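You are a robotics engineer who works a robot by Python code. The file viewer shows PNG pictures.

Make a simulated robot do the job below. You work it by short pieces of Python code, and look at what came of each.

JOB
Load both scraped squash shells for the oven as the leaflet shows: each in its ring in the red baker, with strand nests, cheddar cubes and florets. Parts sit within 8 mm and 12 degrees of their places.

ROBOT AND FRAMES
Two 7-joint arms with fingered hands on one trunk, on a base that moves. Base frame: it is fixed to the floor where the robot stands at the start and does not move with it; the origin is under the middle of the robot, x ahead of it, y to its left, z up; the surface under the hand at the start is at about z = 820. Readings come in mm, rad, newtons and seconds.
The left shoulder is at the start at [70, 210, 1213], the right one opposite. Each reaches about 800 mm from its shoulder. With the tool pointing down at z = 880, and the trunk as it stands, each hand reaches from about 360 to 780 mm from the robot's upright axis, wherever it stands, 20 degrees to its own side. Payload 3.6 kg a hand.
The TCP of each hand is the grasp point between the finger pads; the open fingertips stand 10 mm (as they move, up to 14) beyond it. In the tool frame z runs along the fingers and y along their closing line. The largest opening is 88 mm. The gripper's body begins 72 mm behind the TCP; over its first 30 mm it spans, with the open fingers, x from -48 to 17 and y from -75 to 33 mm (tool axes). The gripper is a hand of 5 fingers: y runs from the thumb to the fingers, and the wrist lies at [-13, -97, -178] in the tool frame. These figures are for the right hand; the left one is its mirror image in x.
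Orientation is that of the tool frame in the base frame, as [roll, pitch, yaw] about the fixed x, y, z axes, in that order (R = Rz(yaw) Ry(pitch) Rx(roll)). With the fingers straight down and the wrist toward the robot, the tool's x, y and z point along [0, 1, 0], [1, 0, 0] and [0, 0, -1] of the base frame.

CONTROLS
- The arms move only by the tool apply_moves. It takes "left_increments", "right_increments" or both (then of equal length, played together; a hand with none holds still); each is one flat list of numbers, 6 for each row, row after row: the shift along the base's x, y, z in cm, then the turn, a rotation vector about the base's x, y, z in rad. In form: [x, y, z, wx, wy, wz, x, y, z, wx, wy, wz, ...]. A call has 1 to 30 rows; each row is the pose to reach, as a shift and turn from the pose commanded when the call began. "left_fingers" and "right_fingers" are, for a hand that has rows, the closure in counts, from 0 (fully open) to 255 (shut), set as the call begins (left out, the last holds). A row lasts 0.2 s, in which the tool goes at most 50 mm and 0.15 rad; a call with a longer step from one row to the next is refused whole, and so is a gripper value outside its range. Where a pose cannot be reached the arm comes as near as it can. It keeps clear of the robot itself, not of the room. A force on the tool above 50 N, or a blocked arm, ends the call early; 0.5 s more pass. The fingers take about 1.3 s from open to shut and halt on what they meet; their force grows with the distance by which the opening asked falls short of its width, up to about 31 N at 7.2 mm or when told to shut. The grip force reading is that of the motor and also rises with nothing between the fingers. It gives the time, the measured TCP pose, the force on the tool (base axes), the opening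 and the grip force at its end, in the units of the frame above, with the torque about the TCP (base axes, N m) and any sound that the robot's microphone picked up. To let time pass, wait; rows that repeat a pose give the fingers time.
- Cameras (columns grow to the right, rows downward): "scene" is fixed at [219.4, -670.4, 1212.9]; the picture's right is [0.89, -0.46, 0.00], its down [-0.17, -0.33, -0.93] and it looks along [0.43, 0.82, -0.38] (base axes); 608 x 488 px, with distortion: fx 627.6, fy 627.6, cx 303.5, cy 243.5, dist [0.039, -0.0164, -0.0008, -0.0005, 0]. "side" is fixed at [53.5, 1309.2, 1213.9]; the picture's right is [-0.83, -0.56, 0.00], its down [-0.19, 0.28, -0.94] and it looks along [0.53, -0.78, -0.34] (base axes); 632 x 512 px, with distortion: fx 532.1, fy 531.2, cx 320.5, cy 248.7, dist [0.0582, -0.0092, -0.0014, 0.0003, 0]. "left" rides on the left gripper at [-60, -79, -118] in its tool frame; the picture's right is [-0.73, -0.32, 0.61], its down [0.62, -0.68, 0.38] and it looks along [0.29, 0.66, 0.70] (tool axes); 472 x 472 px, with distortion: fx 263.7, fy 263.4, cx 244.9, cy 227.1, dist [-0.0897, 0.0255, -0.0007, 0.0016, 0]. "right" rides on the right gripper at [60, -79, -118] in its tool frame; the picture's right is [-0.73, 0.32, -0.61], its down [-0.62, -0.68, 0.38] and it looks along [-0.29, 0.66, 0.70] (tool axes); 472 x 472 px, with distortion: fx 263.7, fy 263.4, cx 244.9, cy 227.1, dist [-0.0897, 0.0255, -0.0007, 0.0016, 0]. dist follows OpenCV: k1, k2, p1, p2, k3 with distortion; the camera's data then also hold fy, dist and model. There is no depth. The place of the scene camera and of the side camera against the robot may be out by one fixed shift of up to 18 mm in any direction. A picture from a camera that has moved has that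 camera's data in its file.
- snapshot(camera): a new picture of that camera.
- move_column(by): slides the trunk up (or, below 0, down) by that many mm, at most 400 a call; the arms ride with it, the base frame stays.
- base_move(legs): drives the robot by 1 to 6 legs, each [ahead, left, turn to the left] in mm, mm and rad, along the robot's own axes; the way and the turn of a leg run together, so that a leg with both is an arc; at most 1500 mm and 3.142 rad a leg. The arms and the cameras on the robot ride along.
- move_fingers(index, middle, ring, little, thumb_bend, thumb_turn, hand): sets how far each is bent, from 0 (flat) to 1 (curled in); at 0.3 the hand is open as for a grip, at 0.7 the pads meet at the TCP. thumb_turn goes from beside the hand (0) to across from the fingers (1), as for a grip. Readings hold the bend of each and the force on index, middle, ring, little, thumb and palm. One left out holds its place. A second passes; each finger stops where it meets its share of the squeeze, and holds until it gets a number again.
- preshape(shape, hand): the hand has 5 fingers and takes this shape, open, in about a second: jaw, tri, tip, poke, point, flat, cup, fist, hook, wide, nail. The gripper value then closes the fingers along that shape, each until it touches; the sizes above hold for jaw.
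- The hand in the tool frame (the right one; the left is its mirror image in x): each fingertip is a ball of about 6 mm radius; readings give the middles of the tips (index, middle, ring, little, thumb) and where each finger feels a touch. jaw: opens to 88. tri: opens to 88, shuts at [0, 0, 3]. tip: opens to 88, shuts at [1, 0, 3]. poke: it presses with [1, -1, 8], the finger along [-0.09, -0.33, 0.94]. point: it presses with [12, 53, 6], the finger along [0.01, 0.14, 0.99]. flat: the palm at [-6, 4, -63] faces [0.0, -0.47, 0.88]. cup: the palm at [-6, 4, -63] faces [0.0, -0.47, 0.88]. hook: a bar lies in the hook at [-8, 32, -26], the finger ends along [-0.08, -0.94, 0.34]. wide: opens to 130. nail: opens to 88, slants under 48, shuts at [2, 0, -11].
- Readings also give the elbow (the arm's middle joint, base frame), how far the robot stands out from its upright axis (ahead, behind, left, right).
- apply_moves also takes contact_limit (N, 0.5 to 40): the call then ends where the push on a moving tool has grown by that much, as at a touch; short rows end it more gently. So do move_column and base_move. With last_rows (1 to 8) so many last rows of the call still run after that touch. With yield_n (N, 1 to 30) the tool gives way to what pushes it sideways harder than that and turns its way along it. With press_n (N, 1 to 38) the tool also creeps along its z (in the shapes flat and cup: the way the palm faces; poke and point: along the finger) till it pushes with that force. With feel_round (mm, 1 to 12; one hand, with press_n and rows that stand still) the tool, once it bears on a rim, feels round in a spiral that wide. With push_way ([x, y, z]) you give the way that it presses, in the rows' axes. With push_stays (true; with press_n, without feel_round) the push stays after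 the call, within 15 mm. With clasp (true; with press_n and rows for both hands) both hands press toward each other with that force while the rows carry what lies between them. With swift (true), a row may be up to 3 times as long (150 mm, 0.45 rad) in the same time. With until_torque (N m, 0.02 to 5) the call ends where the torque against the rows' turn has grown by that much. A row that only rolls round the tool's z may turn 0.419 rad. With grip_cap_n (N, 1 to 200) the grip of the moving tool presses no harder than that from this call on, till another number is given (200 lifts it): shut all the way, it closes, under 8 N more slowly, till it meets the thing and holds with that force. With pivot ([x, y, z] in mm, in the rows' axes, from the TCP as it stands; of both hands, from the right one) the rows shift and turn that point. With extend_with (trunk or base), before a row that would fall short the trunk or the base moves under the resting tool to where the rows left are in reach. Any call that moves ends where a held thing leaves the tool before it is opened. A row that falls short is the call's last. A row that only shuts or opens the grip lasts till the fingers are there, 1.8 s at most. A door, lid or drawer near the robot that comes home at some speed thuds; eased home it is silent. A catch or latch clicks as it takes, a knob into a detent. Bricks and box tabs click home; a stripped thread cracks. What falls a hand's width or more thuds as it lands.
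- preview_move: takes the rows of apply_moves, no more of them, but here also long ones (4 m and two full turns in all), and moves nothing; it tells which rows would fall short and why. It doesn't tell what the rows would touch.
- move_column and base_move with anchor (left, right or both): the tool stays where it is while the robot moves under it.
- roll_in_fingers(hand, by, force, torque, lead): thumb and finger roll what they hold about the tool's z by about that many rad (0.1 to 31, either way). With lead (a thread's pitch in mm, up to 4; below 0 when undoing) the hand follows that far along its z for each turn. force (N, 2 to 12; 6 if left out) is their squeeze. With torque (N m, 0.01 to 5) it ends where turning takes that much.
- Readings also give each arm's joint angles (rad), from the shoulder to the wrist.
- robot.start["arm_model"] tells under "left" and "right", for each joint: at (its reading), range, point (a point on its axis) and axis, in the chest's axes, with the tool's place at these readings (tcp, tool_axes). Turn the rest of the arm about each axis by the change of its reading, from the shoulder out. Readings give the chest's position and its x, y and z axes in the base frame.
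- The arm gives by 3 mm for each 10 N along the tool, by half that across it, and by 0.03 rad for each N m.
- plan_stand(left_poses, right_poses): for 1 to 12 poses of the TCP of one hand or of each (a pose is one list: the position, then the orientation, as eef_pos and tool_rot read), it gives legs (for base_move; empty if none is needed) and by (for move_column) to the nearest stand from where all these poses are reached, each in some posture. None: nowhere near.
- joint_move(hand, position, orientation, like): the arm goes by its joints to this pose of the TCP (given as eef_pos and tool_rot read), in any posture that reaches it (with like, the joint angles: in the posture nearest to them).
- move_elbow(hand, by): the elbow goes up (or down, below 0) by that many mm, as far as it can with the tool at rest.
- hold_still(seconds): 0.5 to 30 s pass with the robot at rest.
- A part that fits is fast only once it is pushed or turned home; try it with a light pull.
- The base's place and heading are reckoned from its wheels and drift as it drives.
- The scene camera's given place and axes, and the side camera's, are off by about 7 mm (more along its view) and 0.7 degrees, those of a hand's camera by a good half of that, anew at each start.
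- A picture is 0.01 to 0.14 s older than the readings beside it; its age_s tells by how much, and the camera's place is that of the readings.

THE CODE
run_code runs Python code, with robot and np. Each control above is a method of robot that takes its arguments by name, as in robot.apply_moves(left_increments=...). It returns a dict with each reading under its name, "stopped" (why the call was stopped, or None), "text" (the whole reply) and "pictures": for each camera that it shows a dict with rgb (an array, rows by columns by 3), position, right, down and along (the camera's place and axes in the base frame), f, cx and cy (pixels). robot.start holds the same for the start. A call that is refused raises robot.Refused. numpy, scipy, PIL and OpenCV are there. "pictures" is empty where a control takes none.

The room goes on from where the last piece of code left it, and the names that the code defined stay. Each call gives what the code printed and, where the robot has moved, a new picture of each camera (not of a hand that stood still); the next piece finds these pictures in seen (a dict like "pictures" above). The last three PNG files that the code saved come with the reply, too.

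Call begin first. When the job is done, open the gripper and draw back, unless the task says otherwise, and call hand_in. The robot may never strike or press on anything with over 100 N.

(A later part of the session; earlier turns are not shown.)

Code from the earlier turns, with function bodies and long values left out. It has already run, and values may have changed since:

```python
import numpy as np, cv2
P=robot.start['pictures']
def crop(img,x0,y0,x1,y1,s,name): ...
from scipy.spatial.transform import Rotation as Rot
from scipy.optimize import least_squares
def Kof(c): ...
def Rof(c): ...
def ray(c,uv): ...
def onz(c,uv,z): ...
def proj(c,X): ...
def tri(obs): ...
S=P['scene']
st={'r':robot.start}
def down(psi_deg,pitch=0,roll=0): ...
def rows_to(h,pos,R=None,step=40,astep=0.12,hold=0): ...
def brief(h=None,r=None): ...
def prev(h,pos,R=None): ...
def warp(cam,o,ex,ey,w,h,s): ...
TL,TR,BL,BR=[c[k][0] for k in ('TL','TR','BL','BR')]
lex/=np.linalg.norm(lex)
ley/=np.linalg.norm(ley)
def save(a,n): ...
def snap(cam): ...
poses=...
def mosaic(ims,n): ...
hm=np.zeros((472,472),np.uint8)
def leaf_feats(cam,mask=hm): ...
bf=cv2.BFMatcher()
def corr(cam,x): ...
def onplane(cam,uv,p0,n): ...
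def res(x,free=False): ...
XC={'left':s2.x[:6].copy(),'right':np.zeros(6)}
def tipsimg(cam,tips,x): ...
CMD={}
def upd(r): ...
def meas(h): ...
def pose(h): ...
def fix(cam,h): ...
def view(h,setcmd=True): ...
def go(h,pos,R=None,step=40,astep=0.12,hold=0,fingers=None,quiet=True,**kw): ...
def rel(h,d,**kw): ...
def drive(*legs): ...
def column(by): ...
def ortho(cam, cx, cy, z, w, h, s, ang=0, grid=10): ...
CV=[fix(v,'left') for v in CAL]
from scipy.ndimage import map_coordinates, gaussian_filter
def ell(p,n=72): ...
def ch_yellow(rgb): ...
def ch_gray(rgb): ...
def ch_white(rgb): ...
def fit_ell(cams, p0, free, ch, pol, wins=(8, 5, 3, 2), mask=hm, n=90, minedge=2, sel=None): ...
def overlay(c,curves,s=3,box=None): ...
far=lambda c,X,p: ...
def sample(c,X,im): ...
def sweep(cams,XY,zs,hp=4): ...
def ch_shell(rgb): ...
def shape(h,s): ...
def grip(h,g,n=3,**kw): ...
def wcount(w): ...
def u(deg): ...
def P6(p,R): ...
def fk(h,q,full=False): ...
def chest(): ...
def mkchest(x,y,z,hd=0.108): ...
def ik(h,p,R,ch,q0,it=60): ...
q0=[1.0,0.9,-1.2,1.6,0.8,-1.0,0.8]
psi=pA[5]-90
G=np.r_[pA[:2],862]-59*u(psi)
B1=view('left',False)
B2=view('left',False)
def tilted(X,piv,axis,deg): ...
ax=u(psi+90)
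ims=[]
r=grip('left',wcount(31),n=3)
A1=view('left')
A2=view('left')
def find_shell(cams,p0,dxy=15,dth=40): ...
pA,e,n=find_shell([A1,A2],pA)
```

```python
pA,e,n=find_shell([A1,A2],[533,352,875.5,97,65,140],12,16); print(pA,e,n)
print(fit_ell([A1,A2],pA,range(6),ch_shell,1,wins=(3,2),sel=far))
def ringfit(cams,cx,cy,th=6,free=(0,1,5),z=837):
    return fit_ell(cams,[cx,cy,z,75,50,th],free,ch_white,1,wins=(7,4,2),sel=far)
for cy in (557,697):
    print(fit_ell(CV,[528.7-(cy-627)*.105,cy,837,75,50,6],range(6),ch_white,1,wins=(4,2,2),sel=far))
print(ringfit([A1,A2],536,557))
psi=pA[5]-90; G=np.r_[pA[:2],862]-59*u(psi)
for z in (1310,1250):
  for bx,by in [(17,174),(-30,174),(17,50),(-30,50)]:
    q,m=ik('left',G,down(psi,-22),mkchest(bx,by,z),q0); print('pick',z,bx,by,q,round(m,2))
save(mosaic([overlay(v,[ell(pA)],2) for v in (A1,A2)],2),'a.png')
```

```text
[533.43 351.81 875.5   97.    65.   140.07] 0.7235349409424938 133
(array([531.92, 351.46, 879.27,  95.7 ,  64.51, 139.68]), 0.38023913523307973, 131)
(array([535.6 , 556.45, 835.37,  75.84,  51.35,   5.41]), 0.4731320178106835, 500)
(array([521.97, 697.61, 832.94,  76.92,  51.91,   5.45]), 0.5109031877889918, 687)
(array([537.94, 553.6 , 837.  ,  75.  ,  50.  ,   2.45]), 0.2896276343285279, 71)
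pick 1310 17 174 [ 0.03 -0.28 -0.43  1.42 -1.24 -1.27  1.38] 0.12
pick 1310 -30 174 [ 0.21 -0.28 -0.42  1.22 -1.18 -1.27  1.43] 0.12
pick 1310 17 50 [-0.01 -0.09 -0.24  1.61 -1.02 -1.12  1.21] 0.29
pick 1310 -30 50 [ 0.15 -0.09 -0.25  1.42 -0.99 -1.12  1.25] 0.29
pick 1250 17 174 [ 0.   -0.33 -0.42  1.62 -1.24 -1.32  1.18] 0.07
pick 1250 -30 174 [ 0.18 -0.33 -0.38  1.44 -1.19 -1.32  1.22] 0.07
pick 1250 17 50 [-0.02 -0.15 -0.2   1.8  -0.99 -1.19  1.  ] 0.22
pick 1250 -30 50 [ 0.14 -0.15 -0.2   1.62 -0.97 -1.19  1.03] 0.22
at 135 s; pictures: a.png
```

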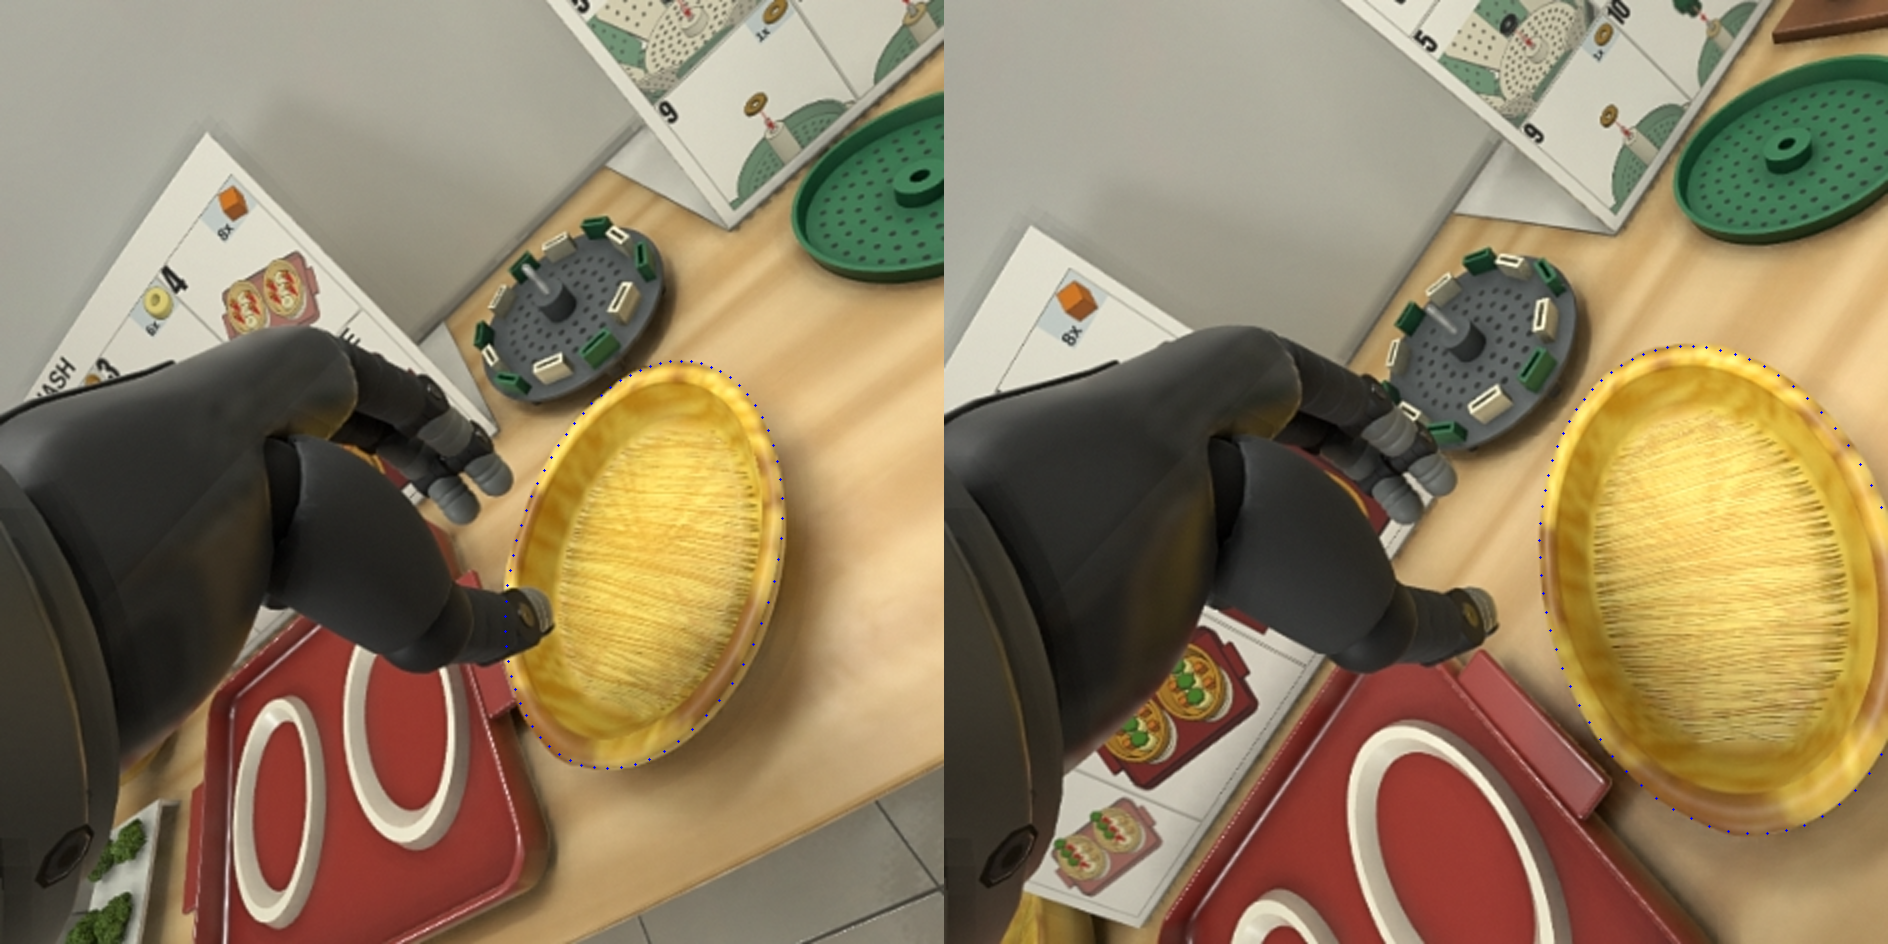

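```python
def jm(h,p,R,qs=None):
    q,m=ik(h,p,R,chest(),q0 if qs is None else qs)
    r=upd(robot.joint_move(hand=h,position=[float(x) for x in p],orientation=P6(p,R)[3:],like=[float(x) for x in q])); CMD.clear(); print('jm margin',round(m,2),r['left_elbow']); return r
shape('left','jaw'); grip('left',wcount(31),grip_cap_n=200)
drive([-10,-120,0])
go('left',(510,360,980),down(10,-5)); A1=view('left')
go('left',(500,320,960),down(30,-12)); A2=view('left')
pA,e,n=fit_ell([A1,A2],pA,[0,1,5],ch_shell,1,wins=(9,6,3,2),sel=far); print(pA,e,n)
psi=pA[5]-90; G=np.r_[pA[:2],862]-59*u(psi); RG=down(psi,-22)
go('left',G+[0,0,70],RG,quiet=False)
go('left',G+[0,0,25],RG,step=15)
r=go('left',G,RG,step=5,contact_limit=2,quiet=False); print(r['left_elbow'])
r=grip('left',255,n=6); brief('left'); print(r['left_fingertips'],r['left_touch'])
for k in range(3):
    r=upd(robot.hold_still(seconds=1)); print(r['left_fingertips'],r['left_finger forces'],r['left_torque'])
B0=view('left',False); save(overlay(B0,[ell(pA)],2),'a.png')
```

```text
base [17.3, 49.0, 0.107] None
[532.94 350.72 875.5   97.    65.   139.08] 0.5185730270872868 119
left pos [496.5, 304.1, 930.5] rot [2.756, -0.001, 2.426] F [0.8, -0.6, -1.5] w 31.2 gf 0.1 ff [0.0, 0.1, 0.0, 0.1, 0.1, 0.0] q [ 0.04  0.04 -0.36  1.83 -0.86 -1.36  1.09]
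left pos [493.8, 304.5, 862.3] rot [2.756, -0.001, 2.426] F [-0.9, -0.6, -0.5] w 31.2 gf 0.0 ff [0.0, 0.1, 0.0, 0.0, 0.0, 0.0] q [ 0.02  0.04 -0.37  1.62 -0.92 -1.22  1.28]
[96.9, 269.2, 1004.0]
left pos [494.0, 304.4, 862.2] rot [2.754, -0.002, 2.426] F [0.4, 0.1, -0.1] w 2.0 gf 31.7 ff [16.9, 7.5, 3.3, 0.0, 27.9, 0.0] q [ 0.02  0.04 -0.37  1.62 -0.92 -1.22  1.28]
[[-5.3, 6.4, 4.0], [6.8, 4.7, 1.9], [22.8, 5.5, 0.0], [35.0, 9.8, -10.5], [-3.2, -9.5, 2.6]] [[-6.4, 3.5, 4.5], [5.4, 1.1, 1.8], [22.5, 0.8, -0.8], None, [-2.7, -6.1, 2.9]]
[[-5.3, 6.4, 4.0], [6.8, 4.7, 1.9], [22.8, 5.5, 0.0], [35.8, 7.8, -11.7], [-3.2, -9.5, 2.6]] [17.0, 7.3, 3.1, 1.0, 28.7, 0.0] [0.04, 0.0, -0.04]
[[-5.3, 6.4, 4.0], [6.8, 4.7, 1.9], [22.8, 5.5, 0.0], [34.1, 6.4, -10.8], [-3.2, -9.5, 2.6]] [17.1, 7.4, 3.4, 0.7, 29.0, 0.0] [-0.01, 0.0, 0.01]
[[-5.7, 5.7, 3.7], [6.8, 4.7, 1.9], [22.8, 5.5, 0.0], [35.1, 7.3, -10.1], [-2.0, -8.6, 1.8]] [19.2, 7.3, 3.4, 0.5, 30.6, 0.1] [0.03, 0.02, 0.04]
at 153 s; pictures: scene, right, left, side, a.png
```

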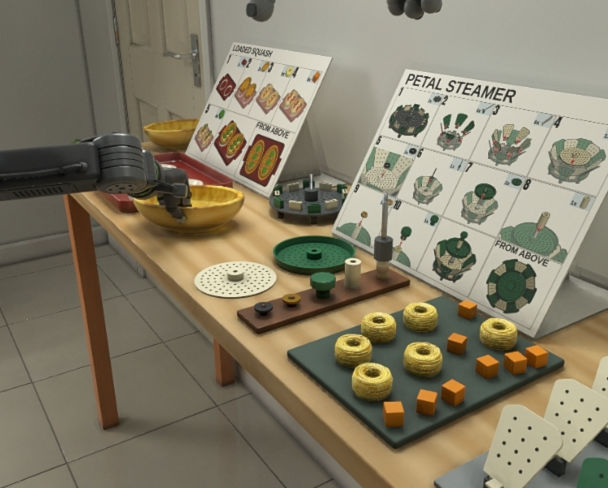

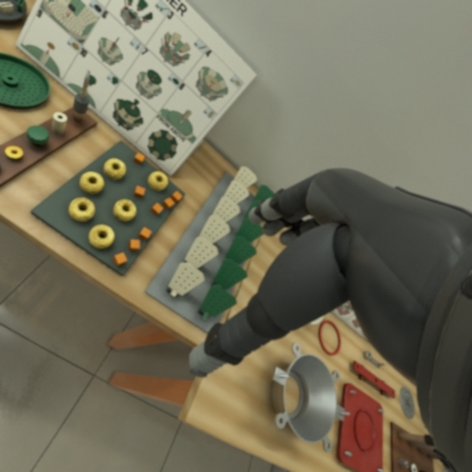

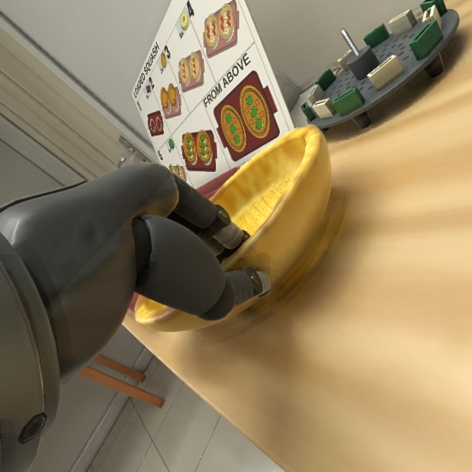

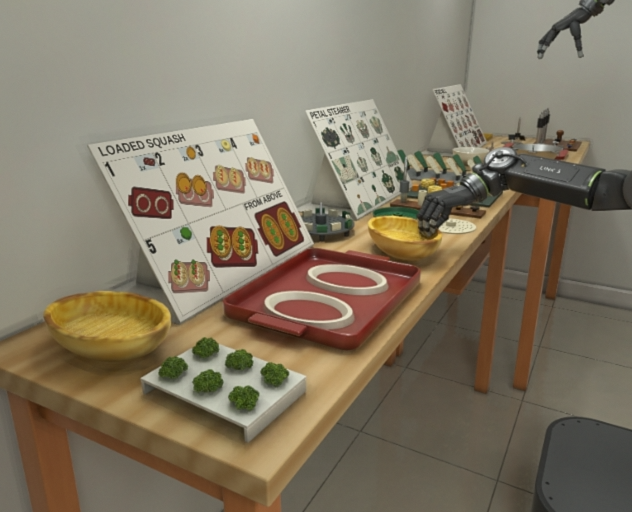

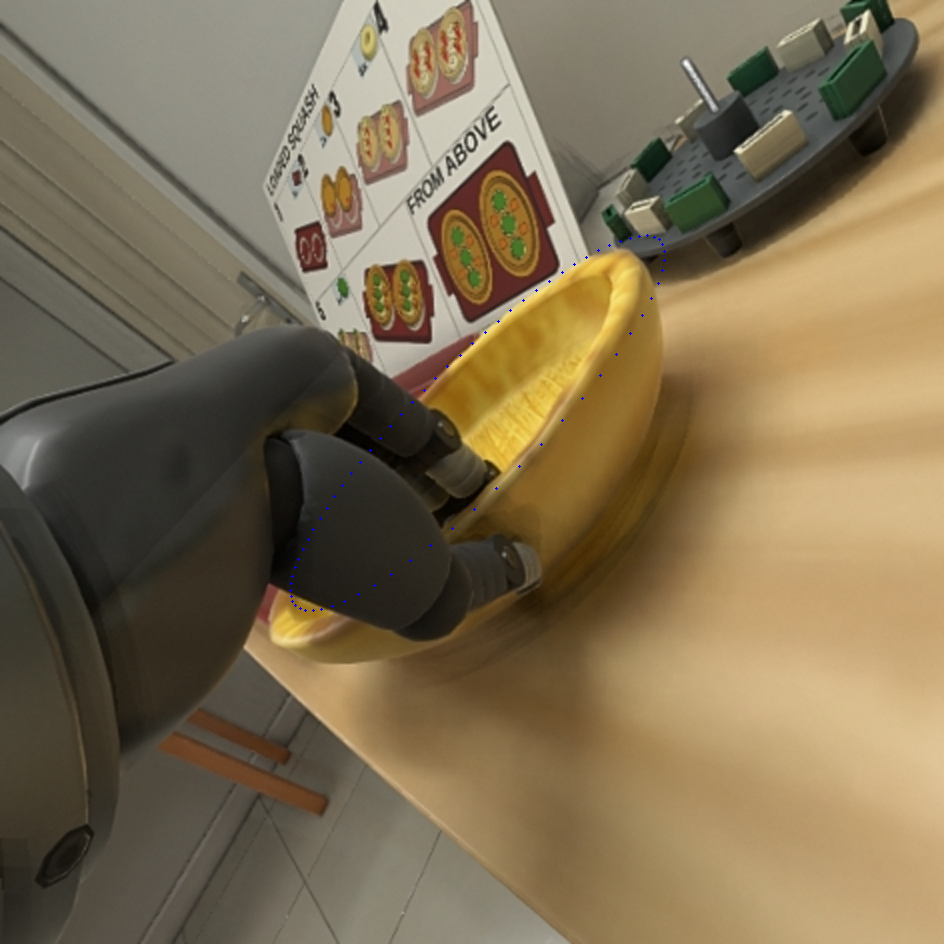

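```python
def fing(r=None,h='left'):
    r=r or st['r']; t=np.array(r[h+'_fingertips']); print(r['time_s'],'y',t[:,1],'thx',t[4,0],'z',t[[0,4],2],'F',r[h+'_finger forces'][:5],'w',r[h+'_gripper_width'],'Fz',r[h+'_ft_force'][2])
r=rel('left',(0,0,20),step=5); fing()
r=go('left',(487,305,884),down(5,-26),step=10,astep=.08); fing()
ims=[view('left',False)]
for k in range(6):
    r=upd(robot.hold_still(seconds=1.5)); fing(); ims.append(view('left',False))
    t=np.array(r['left_fingertips'])
    if abs(t[4,0])>7: break
save(mosaic([overlay(B,[],2)[200:750,400:800] for B in ims],4),'a.png')
```

```text
154.7 y [ 7.9  4.7  5.5  8.5 -8.6] thx -2.0 z [3.5 1.8] F [21.1, 7.6, 3.4, 1.3, 33.2] w 1.5 Fz -2.7
157.5 y [ 7.9  5.3  5.5  7.1 -9.2] thx -0.4 z [3.5 1.8] F [22.2, 4.6, 3.6, 2.5, 32.3] w 0.9 Fz -2.3
159.0 y [ 7.9  5.3  5.5  7.1 -9.2] thx -0.4 z [3.5 1.8] F [22.3, 4.7, 3.6, 2.5, 32.3] w 0.9 Fz -2.9
160.5 y [ 7.9  4.9  5.5  7.1 -9.2] thx -0.4 z [3.5 1.8] F [21.8, 4.0, 3.0, 2.8, 31.2] w 0.6 Fz -3.6
162.0 y [ 5.6  4.9  5.5  7.1 -9.7] thx -0.7 z [4.1 3. ] F [21.6, 4.2, 2.9, 2.8, 31.1] w 0.2 Fz -2.6
163.5 y [ 5.6  4.7  3.6  6.1 -9.7] thx -0.7 z [4.1 3. ] F [21.2, 4.8, 2.8, 3.1, 31.5] w 0.2 Fz -4.1
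165.0 y [ 5.6  4.7  3.6  6.1 -9.7] thx -0.7 z [4.1 3. ] F [21.4, 4.8, 2.8, 2.9, 31.5] w 0.2 Fz -3.5
166.5 y [ 5.6  4.7  3.6  6.1 -9.7] thx -0.7 z [4.1 3. ] F [21.3, 4.8, 2.7, 3.0, 31.5] w 0.2 Fz -3.4
at 166 s; pictures: scene, left, side, a.png
```

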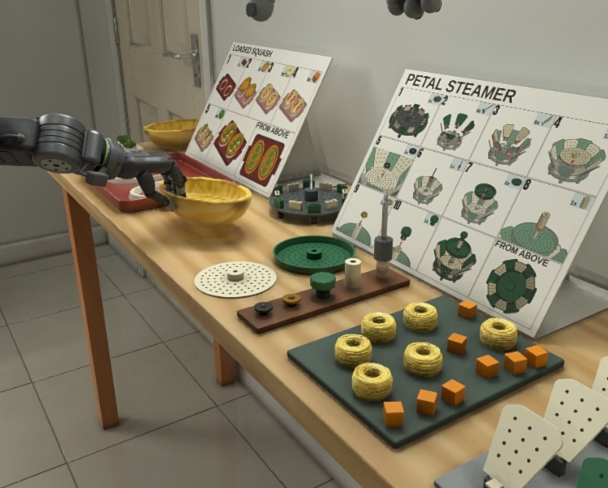

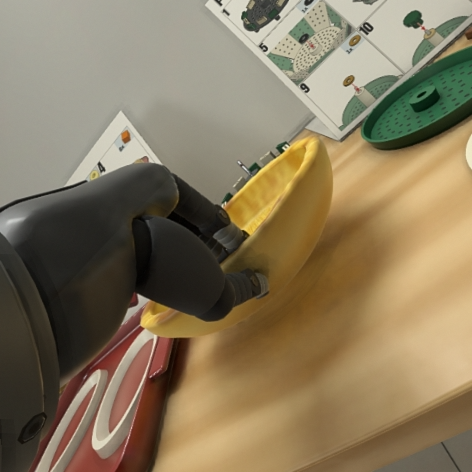

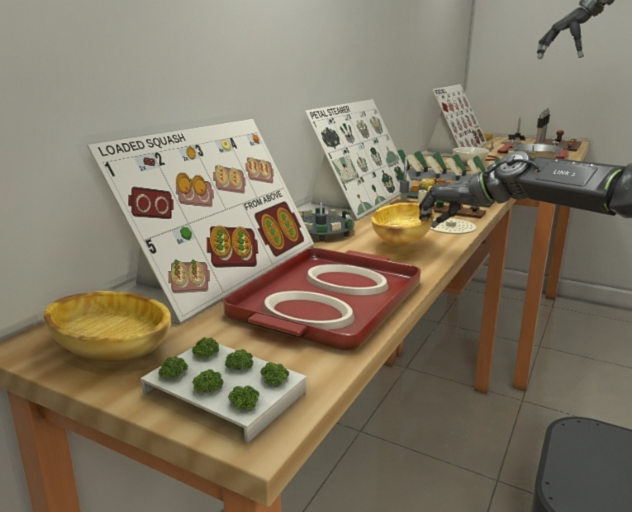

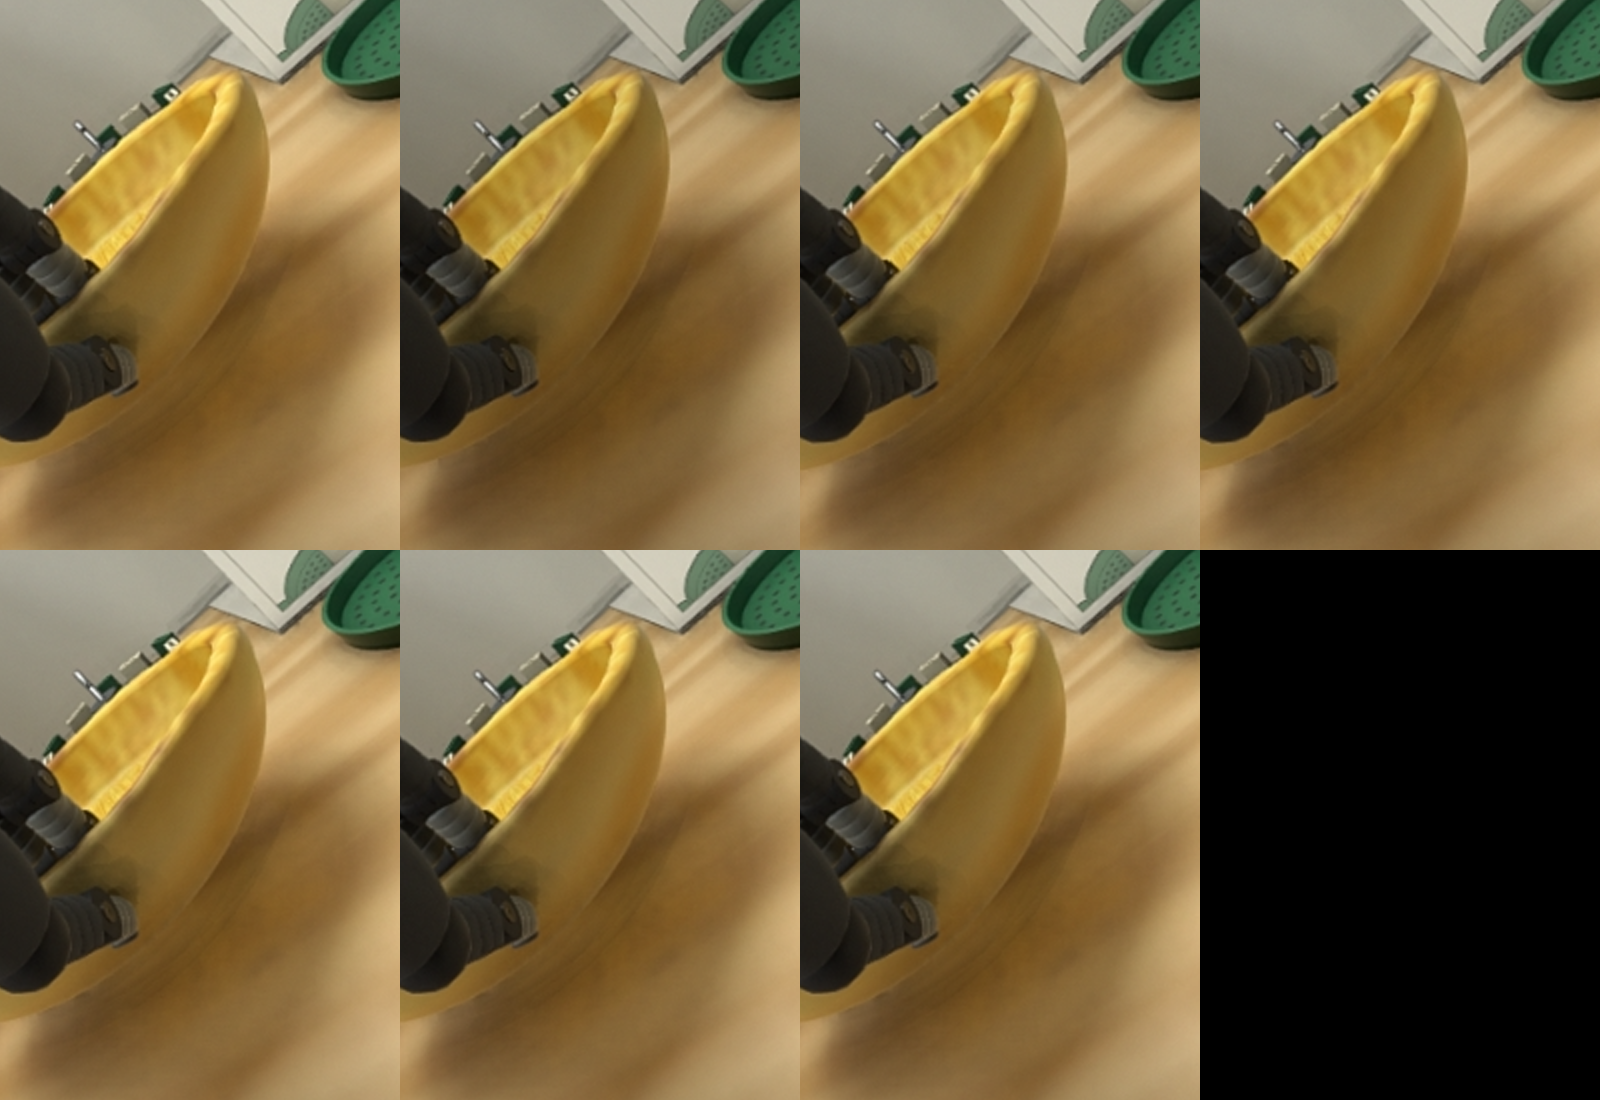

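```python
def shell_pts(T,n=120,a=97,b=65,dz=0):
    c_,R_=T; return ell([0,0,dz,a,b,0],n)@R_.T+c_
def shell_pose(tcp,Rt,x):
    # nominal: gripped with pitch -22, shell x axis = tool x
    R0=down(0,-22); Rl=Rt@R0.T   # levelled frame: x toward shell centre
    Rs=Rl@Rot.from_euler('zyx',[x[0],x[1],x[2]],degrees=True).as_matrix()
    c_=tcp+Rl@np.array(x[3:6])+Rs@np.array([59,0,13.5])
    return c_,Rs@Rot.from_euler('z',90,degrees=True).as_matrix()
Bh=ims[-1]
x=[9,7,0,0,0,0]
T=shell_pose(Bh['tcp'],Bh['Rt'],x); print(T[0])
im=overlay(Bh,[shell_pts(T),shell_pts(T,a=86,b=56.5)],5)[600:1800,600:1800].copy()
for k in range(120,360,20):
    cv2.putText(im,str(k),(k*5-600,15),0,.5,(255,0,0),1); cv2.putText(im,str(k),(0,k*5-600),0,.5,(255,0,0),1)
    cv2.line(im,(k*5-598,0),(k*5-598,1200),(255,255,255),1);cv2.line(im,(0,k*5-598),(1200,k*5-598),(255,255,255),1)
save(im,'a.png')
```

```text
[544.49 319.01 895.68]
at 166 s; pictures: a.png
```

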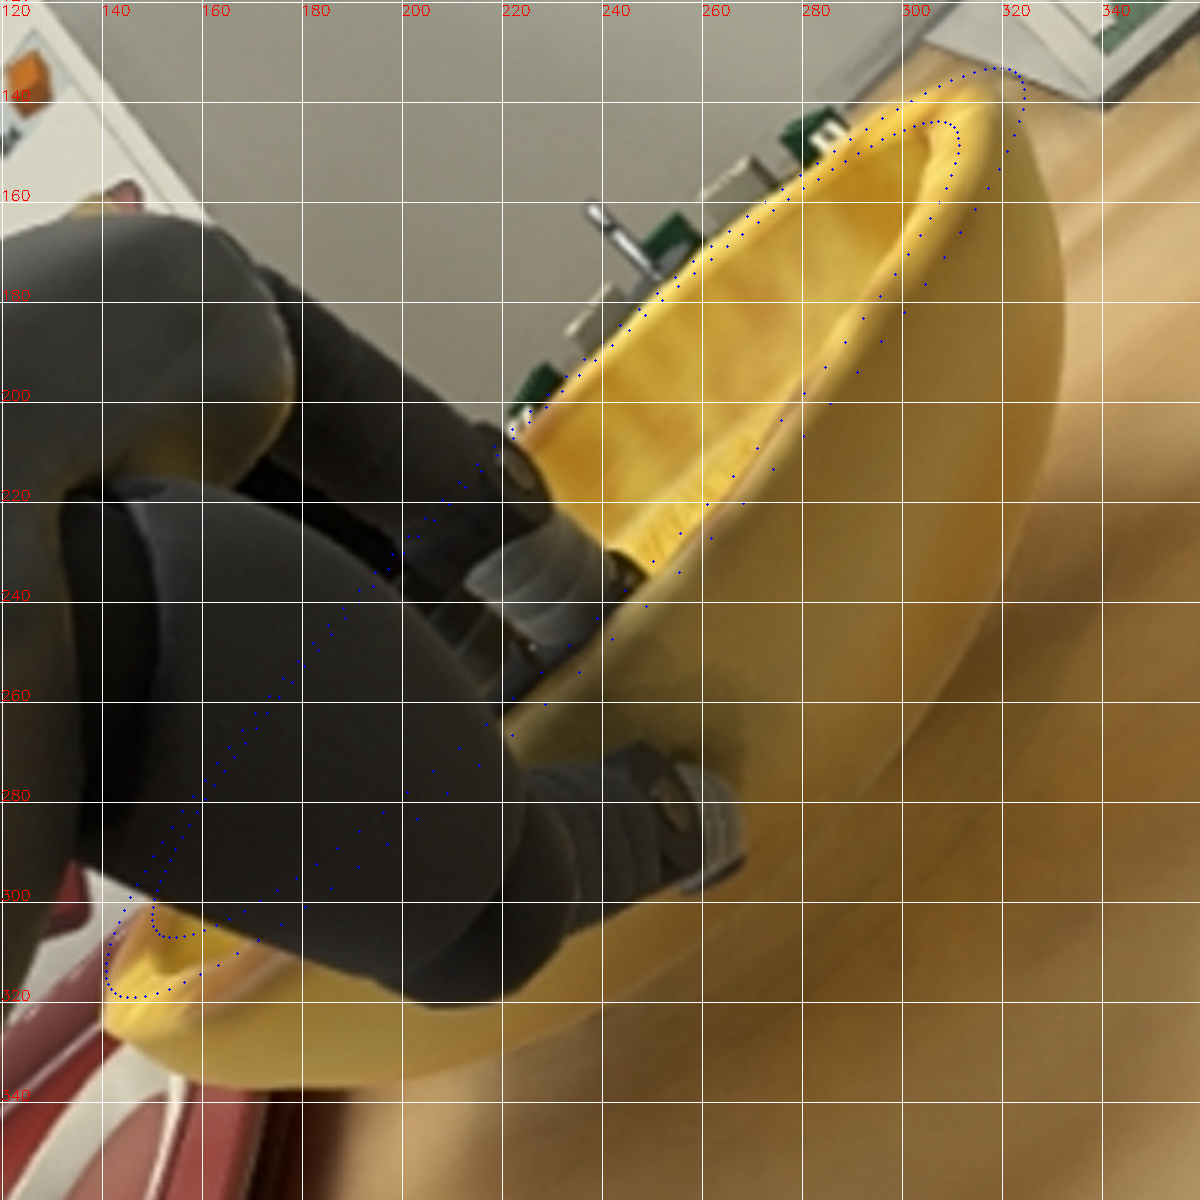

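```python
BL2=tri([(S,(332,232)),(fix(P['left'],'left'),(333,157)),(P['right'],(25,106))]); print(BL2)
TL1=TL.copy(); TL2=BL2[0]-ley*297
CALR=[]
for p,o in poses:
    pr=(p[0]+60,-20-(p[1]-620)+0,p[2]+10); R_=down(12-o[0],o[1],-o[2])
    r=go('right',pr,R_)
    if r['stopped']: break
    upd(robot.hold_still(seconds=0.5)); CALR.append(snap('right'))
go('right',(480,-150,1150),down(6)); fing()
save(mosaic([x['rgb'] for x in CALR],4),'a.png')
```

```text
(array([724.  , 199.18, 825.07]), [3.3, 1.5, 2.3])
196.0 y [  5.5   4.1   3.    2.4 -10.2] thx -1.2 z [4.4 2.3] F [22.6, 3.2, 1.3, 4.9, 31.5] w 0.7 Fz -3.3
at 196 s; pictures: scene, right, side, a.png
```

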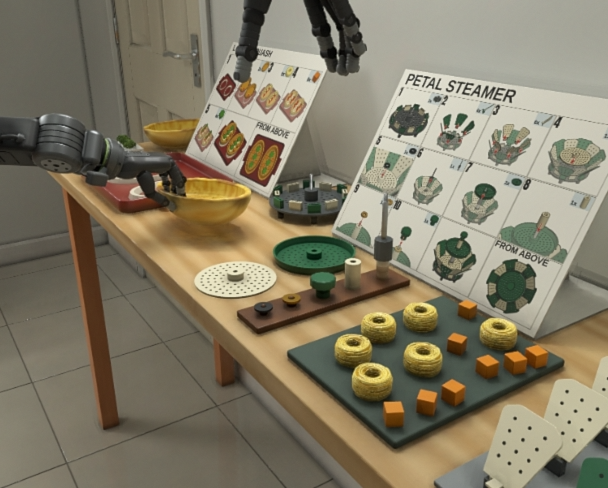

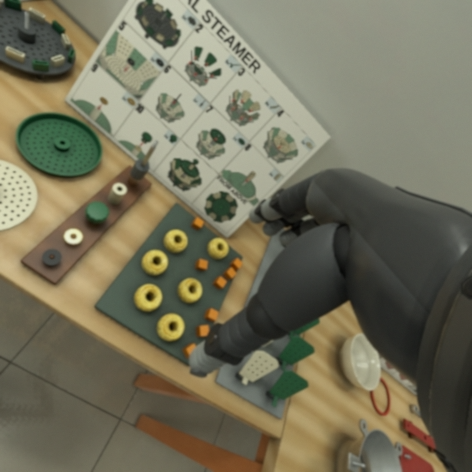

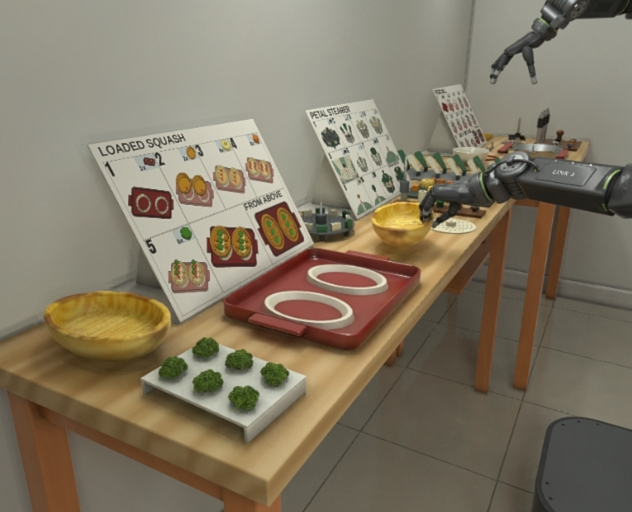

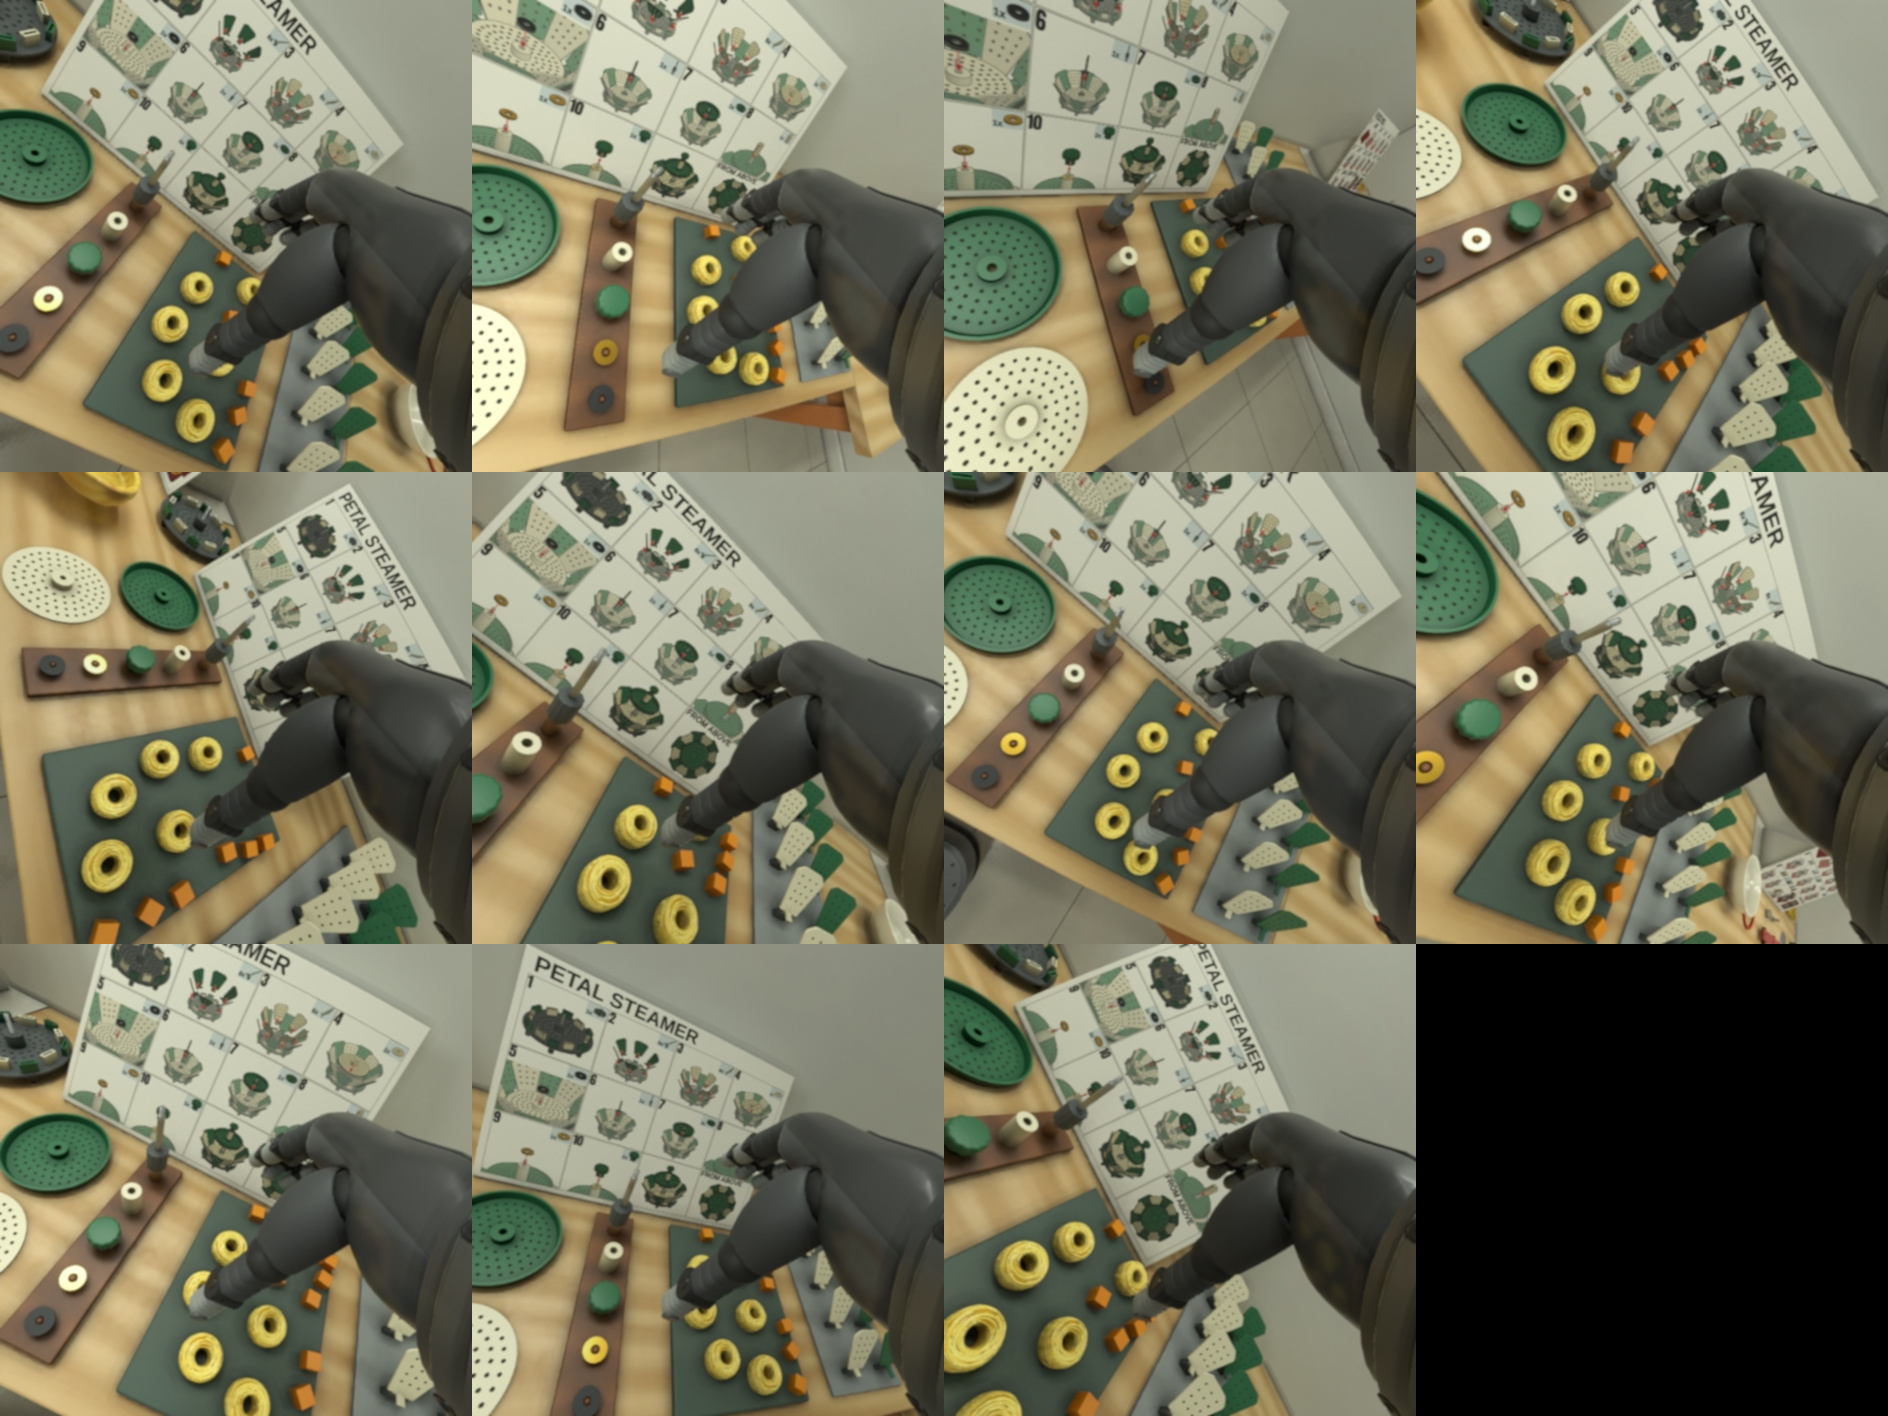

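```python
hmR=np.zeros((472,472),np.uint8)
cv2.fillPoly(hmR,[np.array([(472,205),(400,178),(335,160),(245,198),(245,235),(262,262),(245,295),(200,328),(180,365),(200,385),(290,340),(348,310),(385,365),(420,405),(440,472),(472,472)])],255)
HM={'left':hm,'right':hmR}
TL=TL2; views=CALR
FE=[leaf_feats(v,hmR) for v in views]; M=[]
for i in range(len(views)):
    for j in range(i+1,len(views)):
        mm=bf.knnMatch(FE[i][2],FE[j][2],k=2)
        g=[(a.queryIdx,a.trainIdx) for a,b in mm if a.distance<0.7*b.distance and np.linalg.norm(FE[i][0][a.queryIdx]-FE[j][0][a.trainIdx])<25]
        if len(g)<12: continue
        g=np.array(g); H,inl=cv2.findHomography(FE[i][0][g[:,0]],FE[j][0][g[:,1]],cv2.RANSAC,0.7); g=g[inl.ravel()>0]
        g=g[np.random.permutation(len(g))]
        if len(g)>=10: M.append((i,j,FE[i][1][g[:,0]],FE[j][1][g[:,1]]))
BRs=BR; BR=TL2+lex*420+ley*297
s=least_squares(res,np.zeros(9),x_scale=[1,1,1,.003,.003,.003,.003,.003,1],loss='soft_l1',f_scale=0.5)
print(len(M),np.round(s.x,4).tolist(),np.sqrt(np.mean(s.fun**2)))
s3=least_squares(res,np.r_[s.x,np.zeros(6*len(views))],args=(True,),x_scale=[1,1,1,.003,.003,.003,.003,.003,1]+[1,1,1,.003,.003,.003]*len(views),max_nfev=12)
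print(np.round(s3.x[:9],4).tolist(),np.sqrt(np.mean(s3.fun**2)))
XC['right']=s3.x[:6].copy(); TL=TL1; BR=BRs
go('right',(600,150,1060),down(35)); R1=view('right')
im=overlay(R1,[R1['tcp']+np.array(st['r']['right_fingertips'])@R1['Rt'].T],3); save(im,'a.png')
```

```text
55 [-0.3354, 0.7123, -3.2165, 0.0014, 0.0006, -0.0012, 0.0032, 0.0122, 2.7526] 0.6373877672166924
[1.9126, 1.1299, -2.6093, 0.0002, 0.0071, 0.0027, 0.0032, 0.0192, 2.8829] 0.2177652864017187
at 199 s; pictures: scene, right, side, a.png
```

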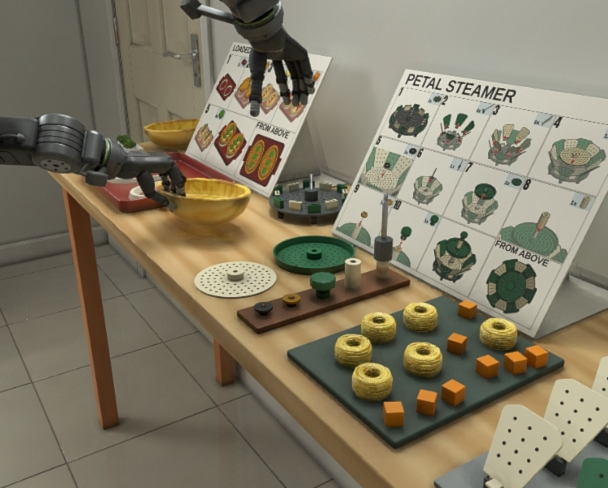

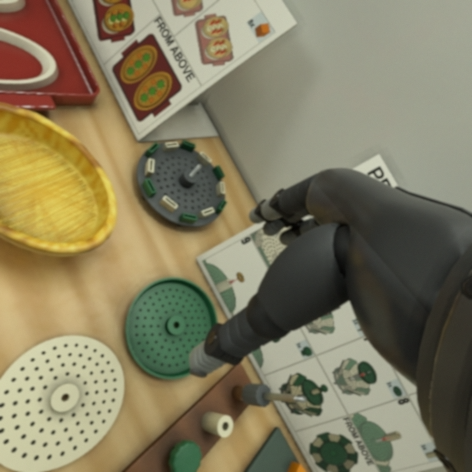

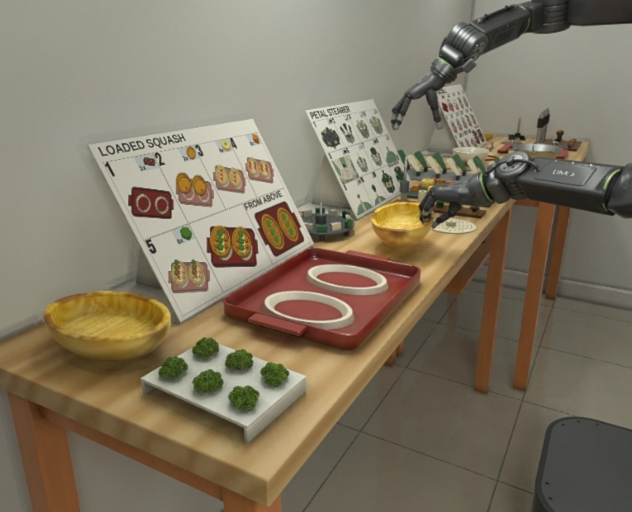

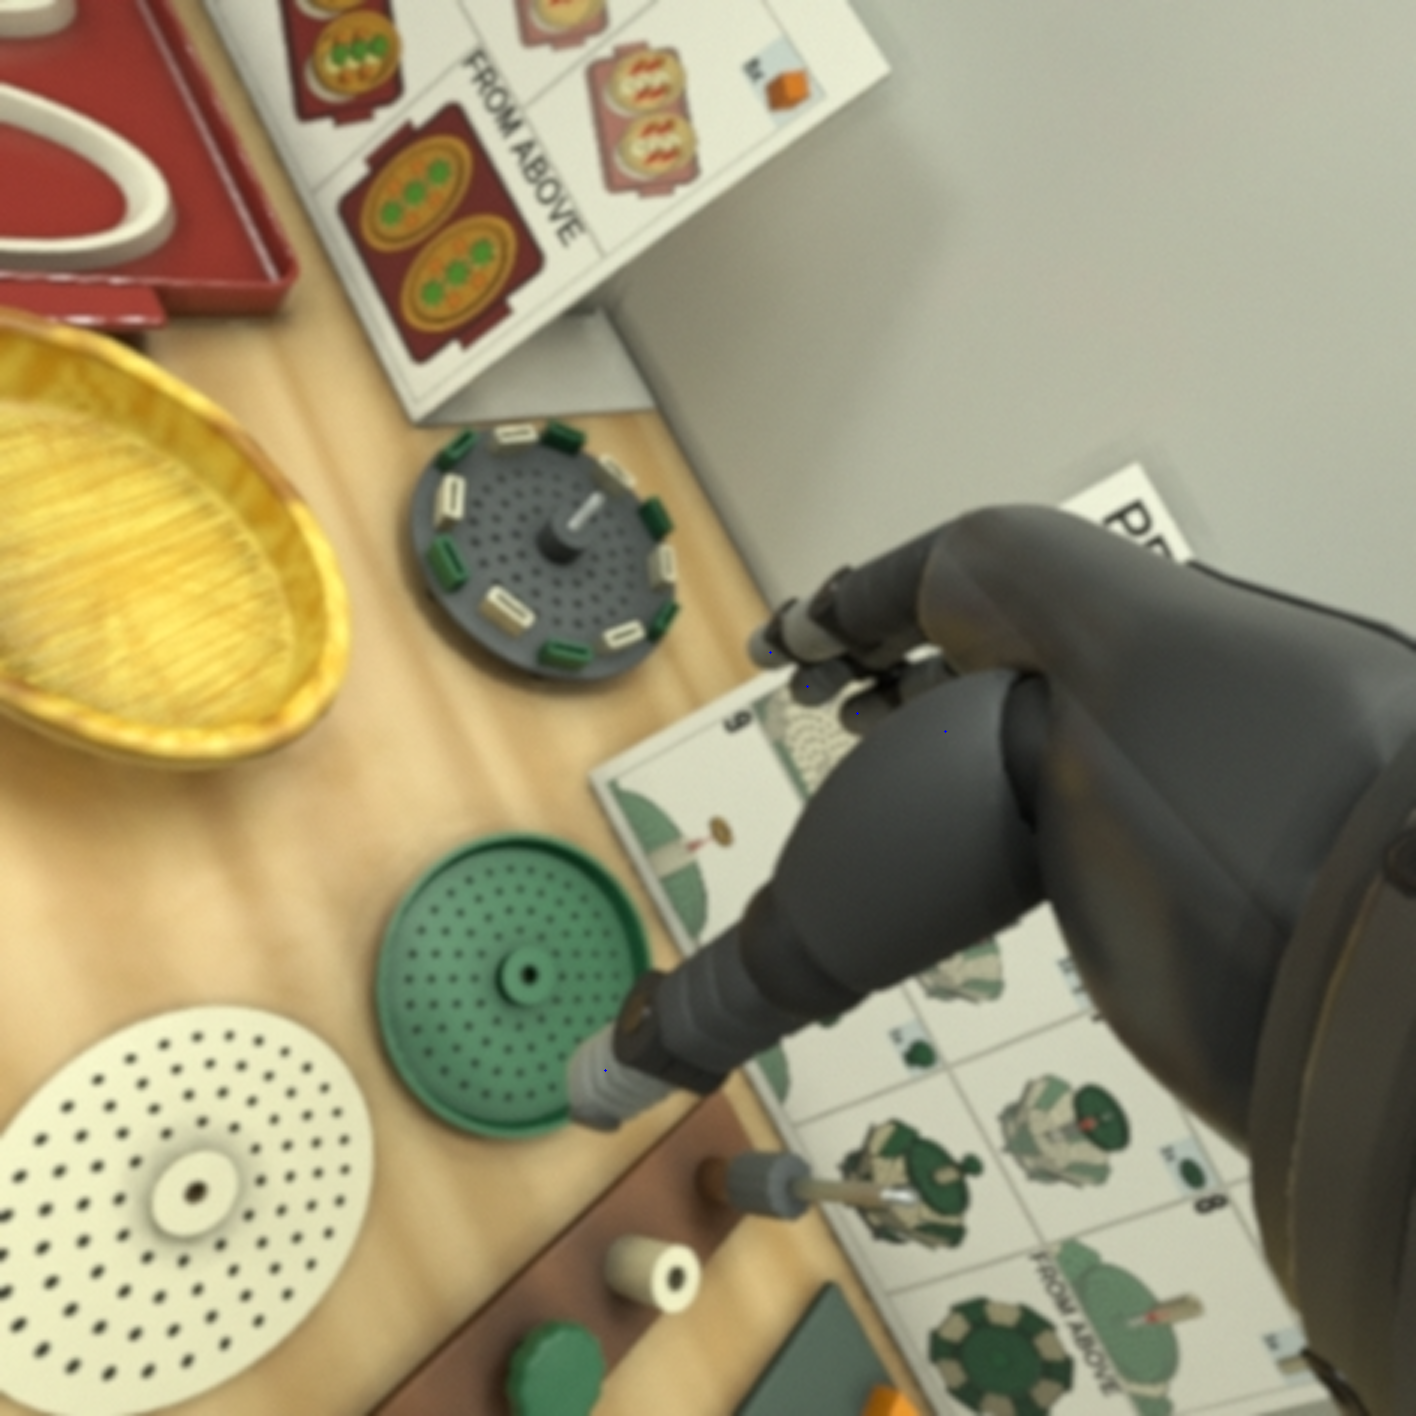

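```python
go('right',(480,-60,1150),down(15))
r=go('left',(500,300,930),down(0,-27),step=10,astep=.06); fing()
drive([0,270,0]); fing(); brief('left')
print(prev('left',(510,600,930),down(-45,-27)))
r=go('left',(510,600,930),down(-45,-27),step=15,astep=.07,quiet=False); fing(); print(r['left_elbow'])
```

```text
204.1 y [  5.5   4.1   1.8   2.3 -10.2] thx -1.2 z [4.4 2.3] F [22.5, 3.0, 1.4, 4.5, 31.4] w 0.7 Fz -2.2
base [-9.7, 317.8, 0.112] None
206.5 y [  5.5   5.    1.5   2.7 -10.2] thx -1.2 z [4.4 2.3] F [22.5, 2.8, 1.8, 4.0, 31.0] w 0.6 Fz -3.0
left pos [467.9, 571.8, 931.4] rot [2.671, 0.003, 1.577] F [0.0, -0.1, -3.0] w 0.6 gf 31.0 ff [22.5, 2.8, 1.8, 4.0, 31.0, 0.0] q [ 0.01  0.68 -0.52  1.96 -0.22 -0.7   0.92]
every row is in reach
left fingertips at the last pose, as now bent (base frame): [[513.0, 589.0, 929.0], [522.0, 601.0, 929.0], [529.0, 612.0, 930.0], [534.0, 624.0, 940.0], [505.0, 603.0, 923.0]]
left pos [512.5, 598.6, 929.2] rot [2.673, 0.002, 0.788] F [-0.3, 0.5, -2.8] w 0.6 gf 31.1 ff [22.4, 2.5, 1.8, 4.2, 30.7, 0.0] q [ 1.17  0.98 -1.88  1.41  0.33  0.38  0.88]
209.4 y [  5.5   5.    1.5   2.7 -10.2] thx -1.2 z [4.4 2.3] F [22.4, 2.5, 1.8, 4.2, 30.7] w 0.6 Fz -2.8
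[181.4, 789.8, 1226.5]
at 209 s; pictures: scene, right, left, side
```

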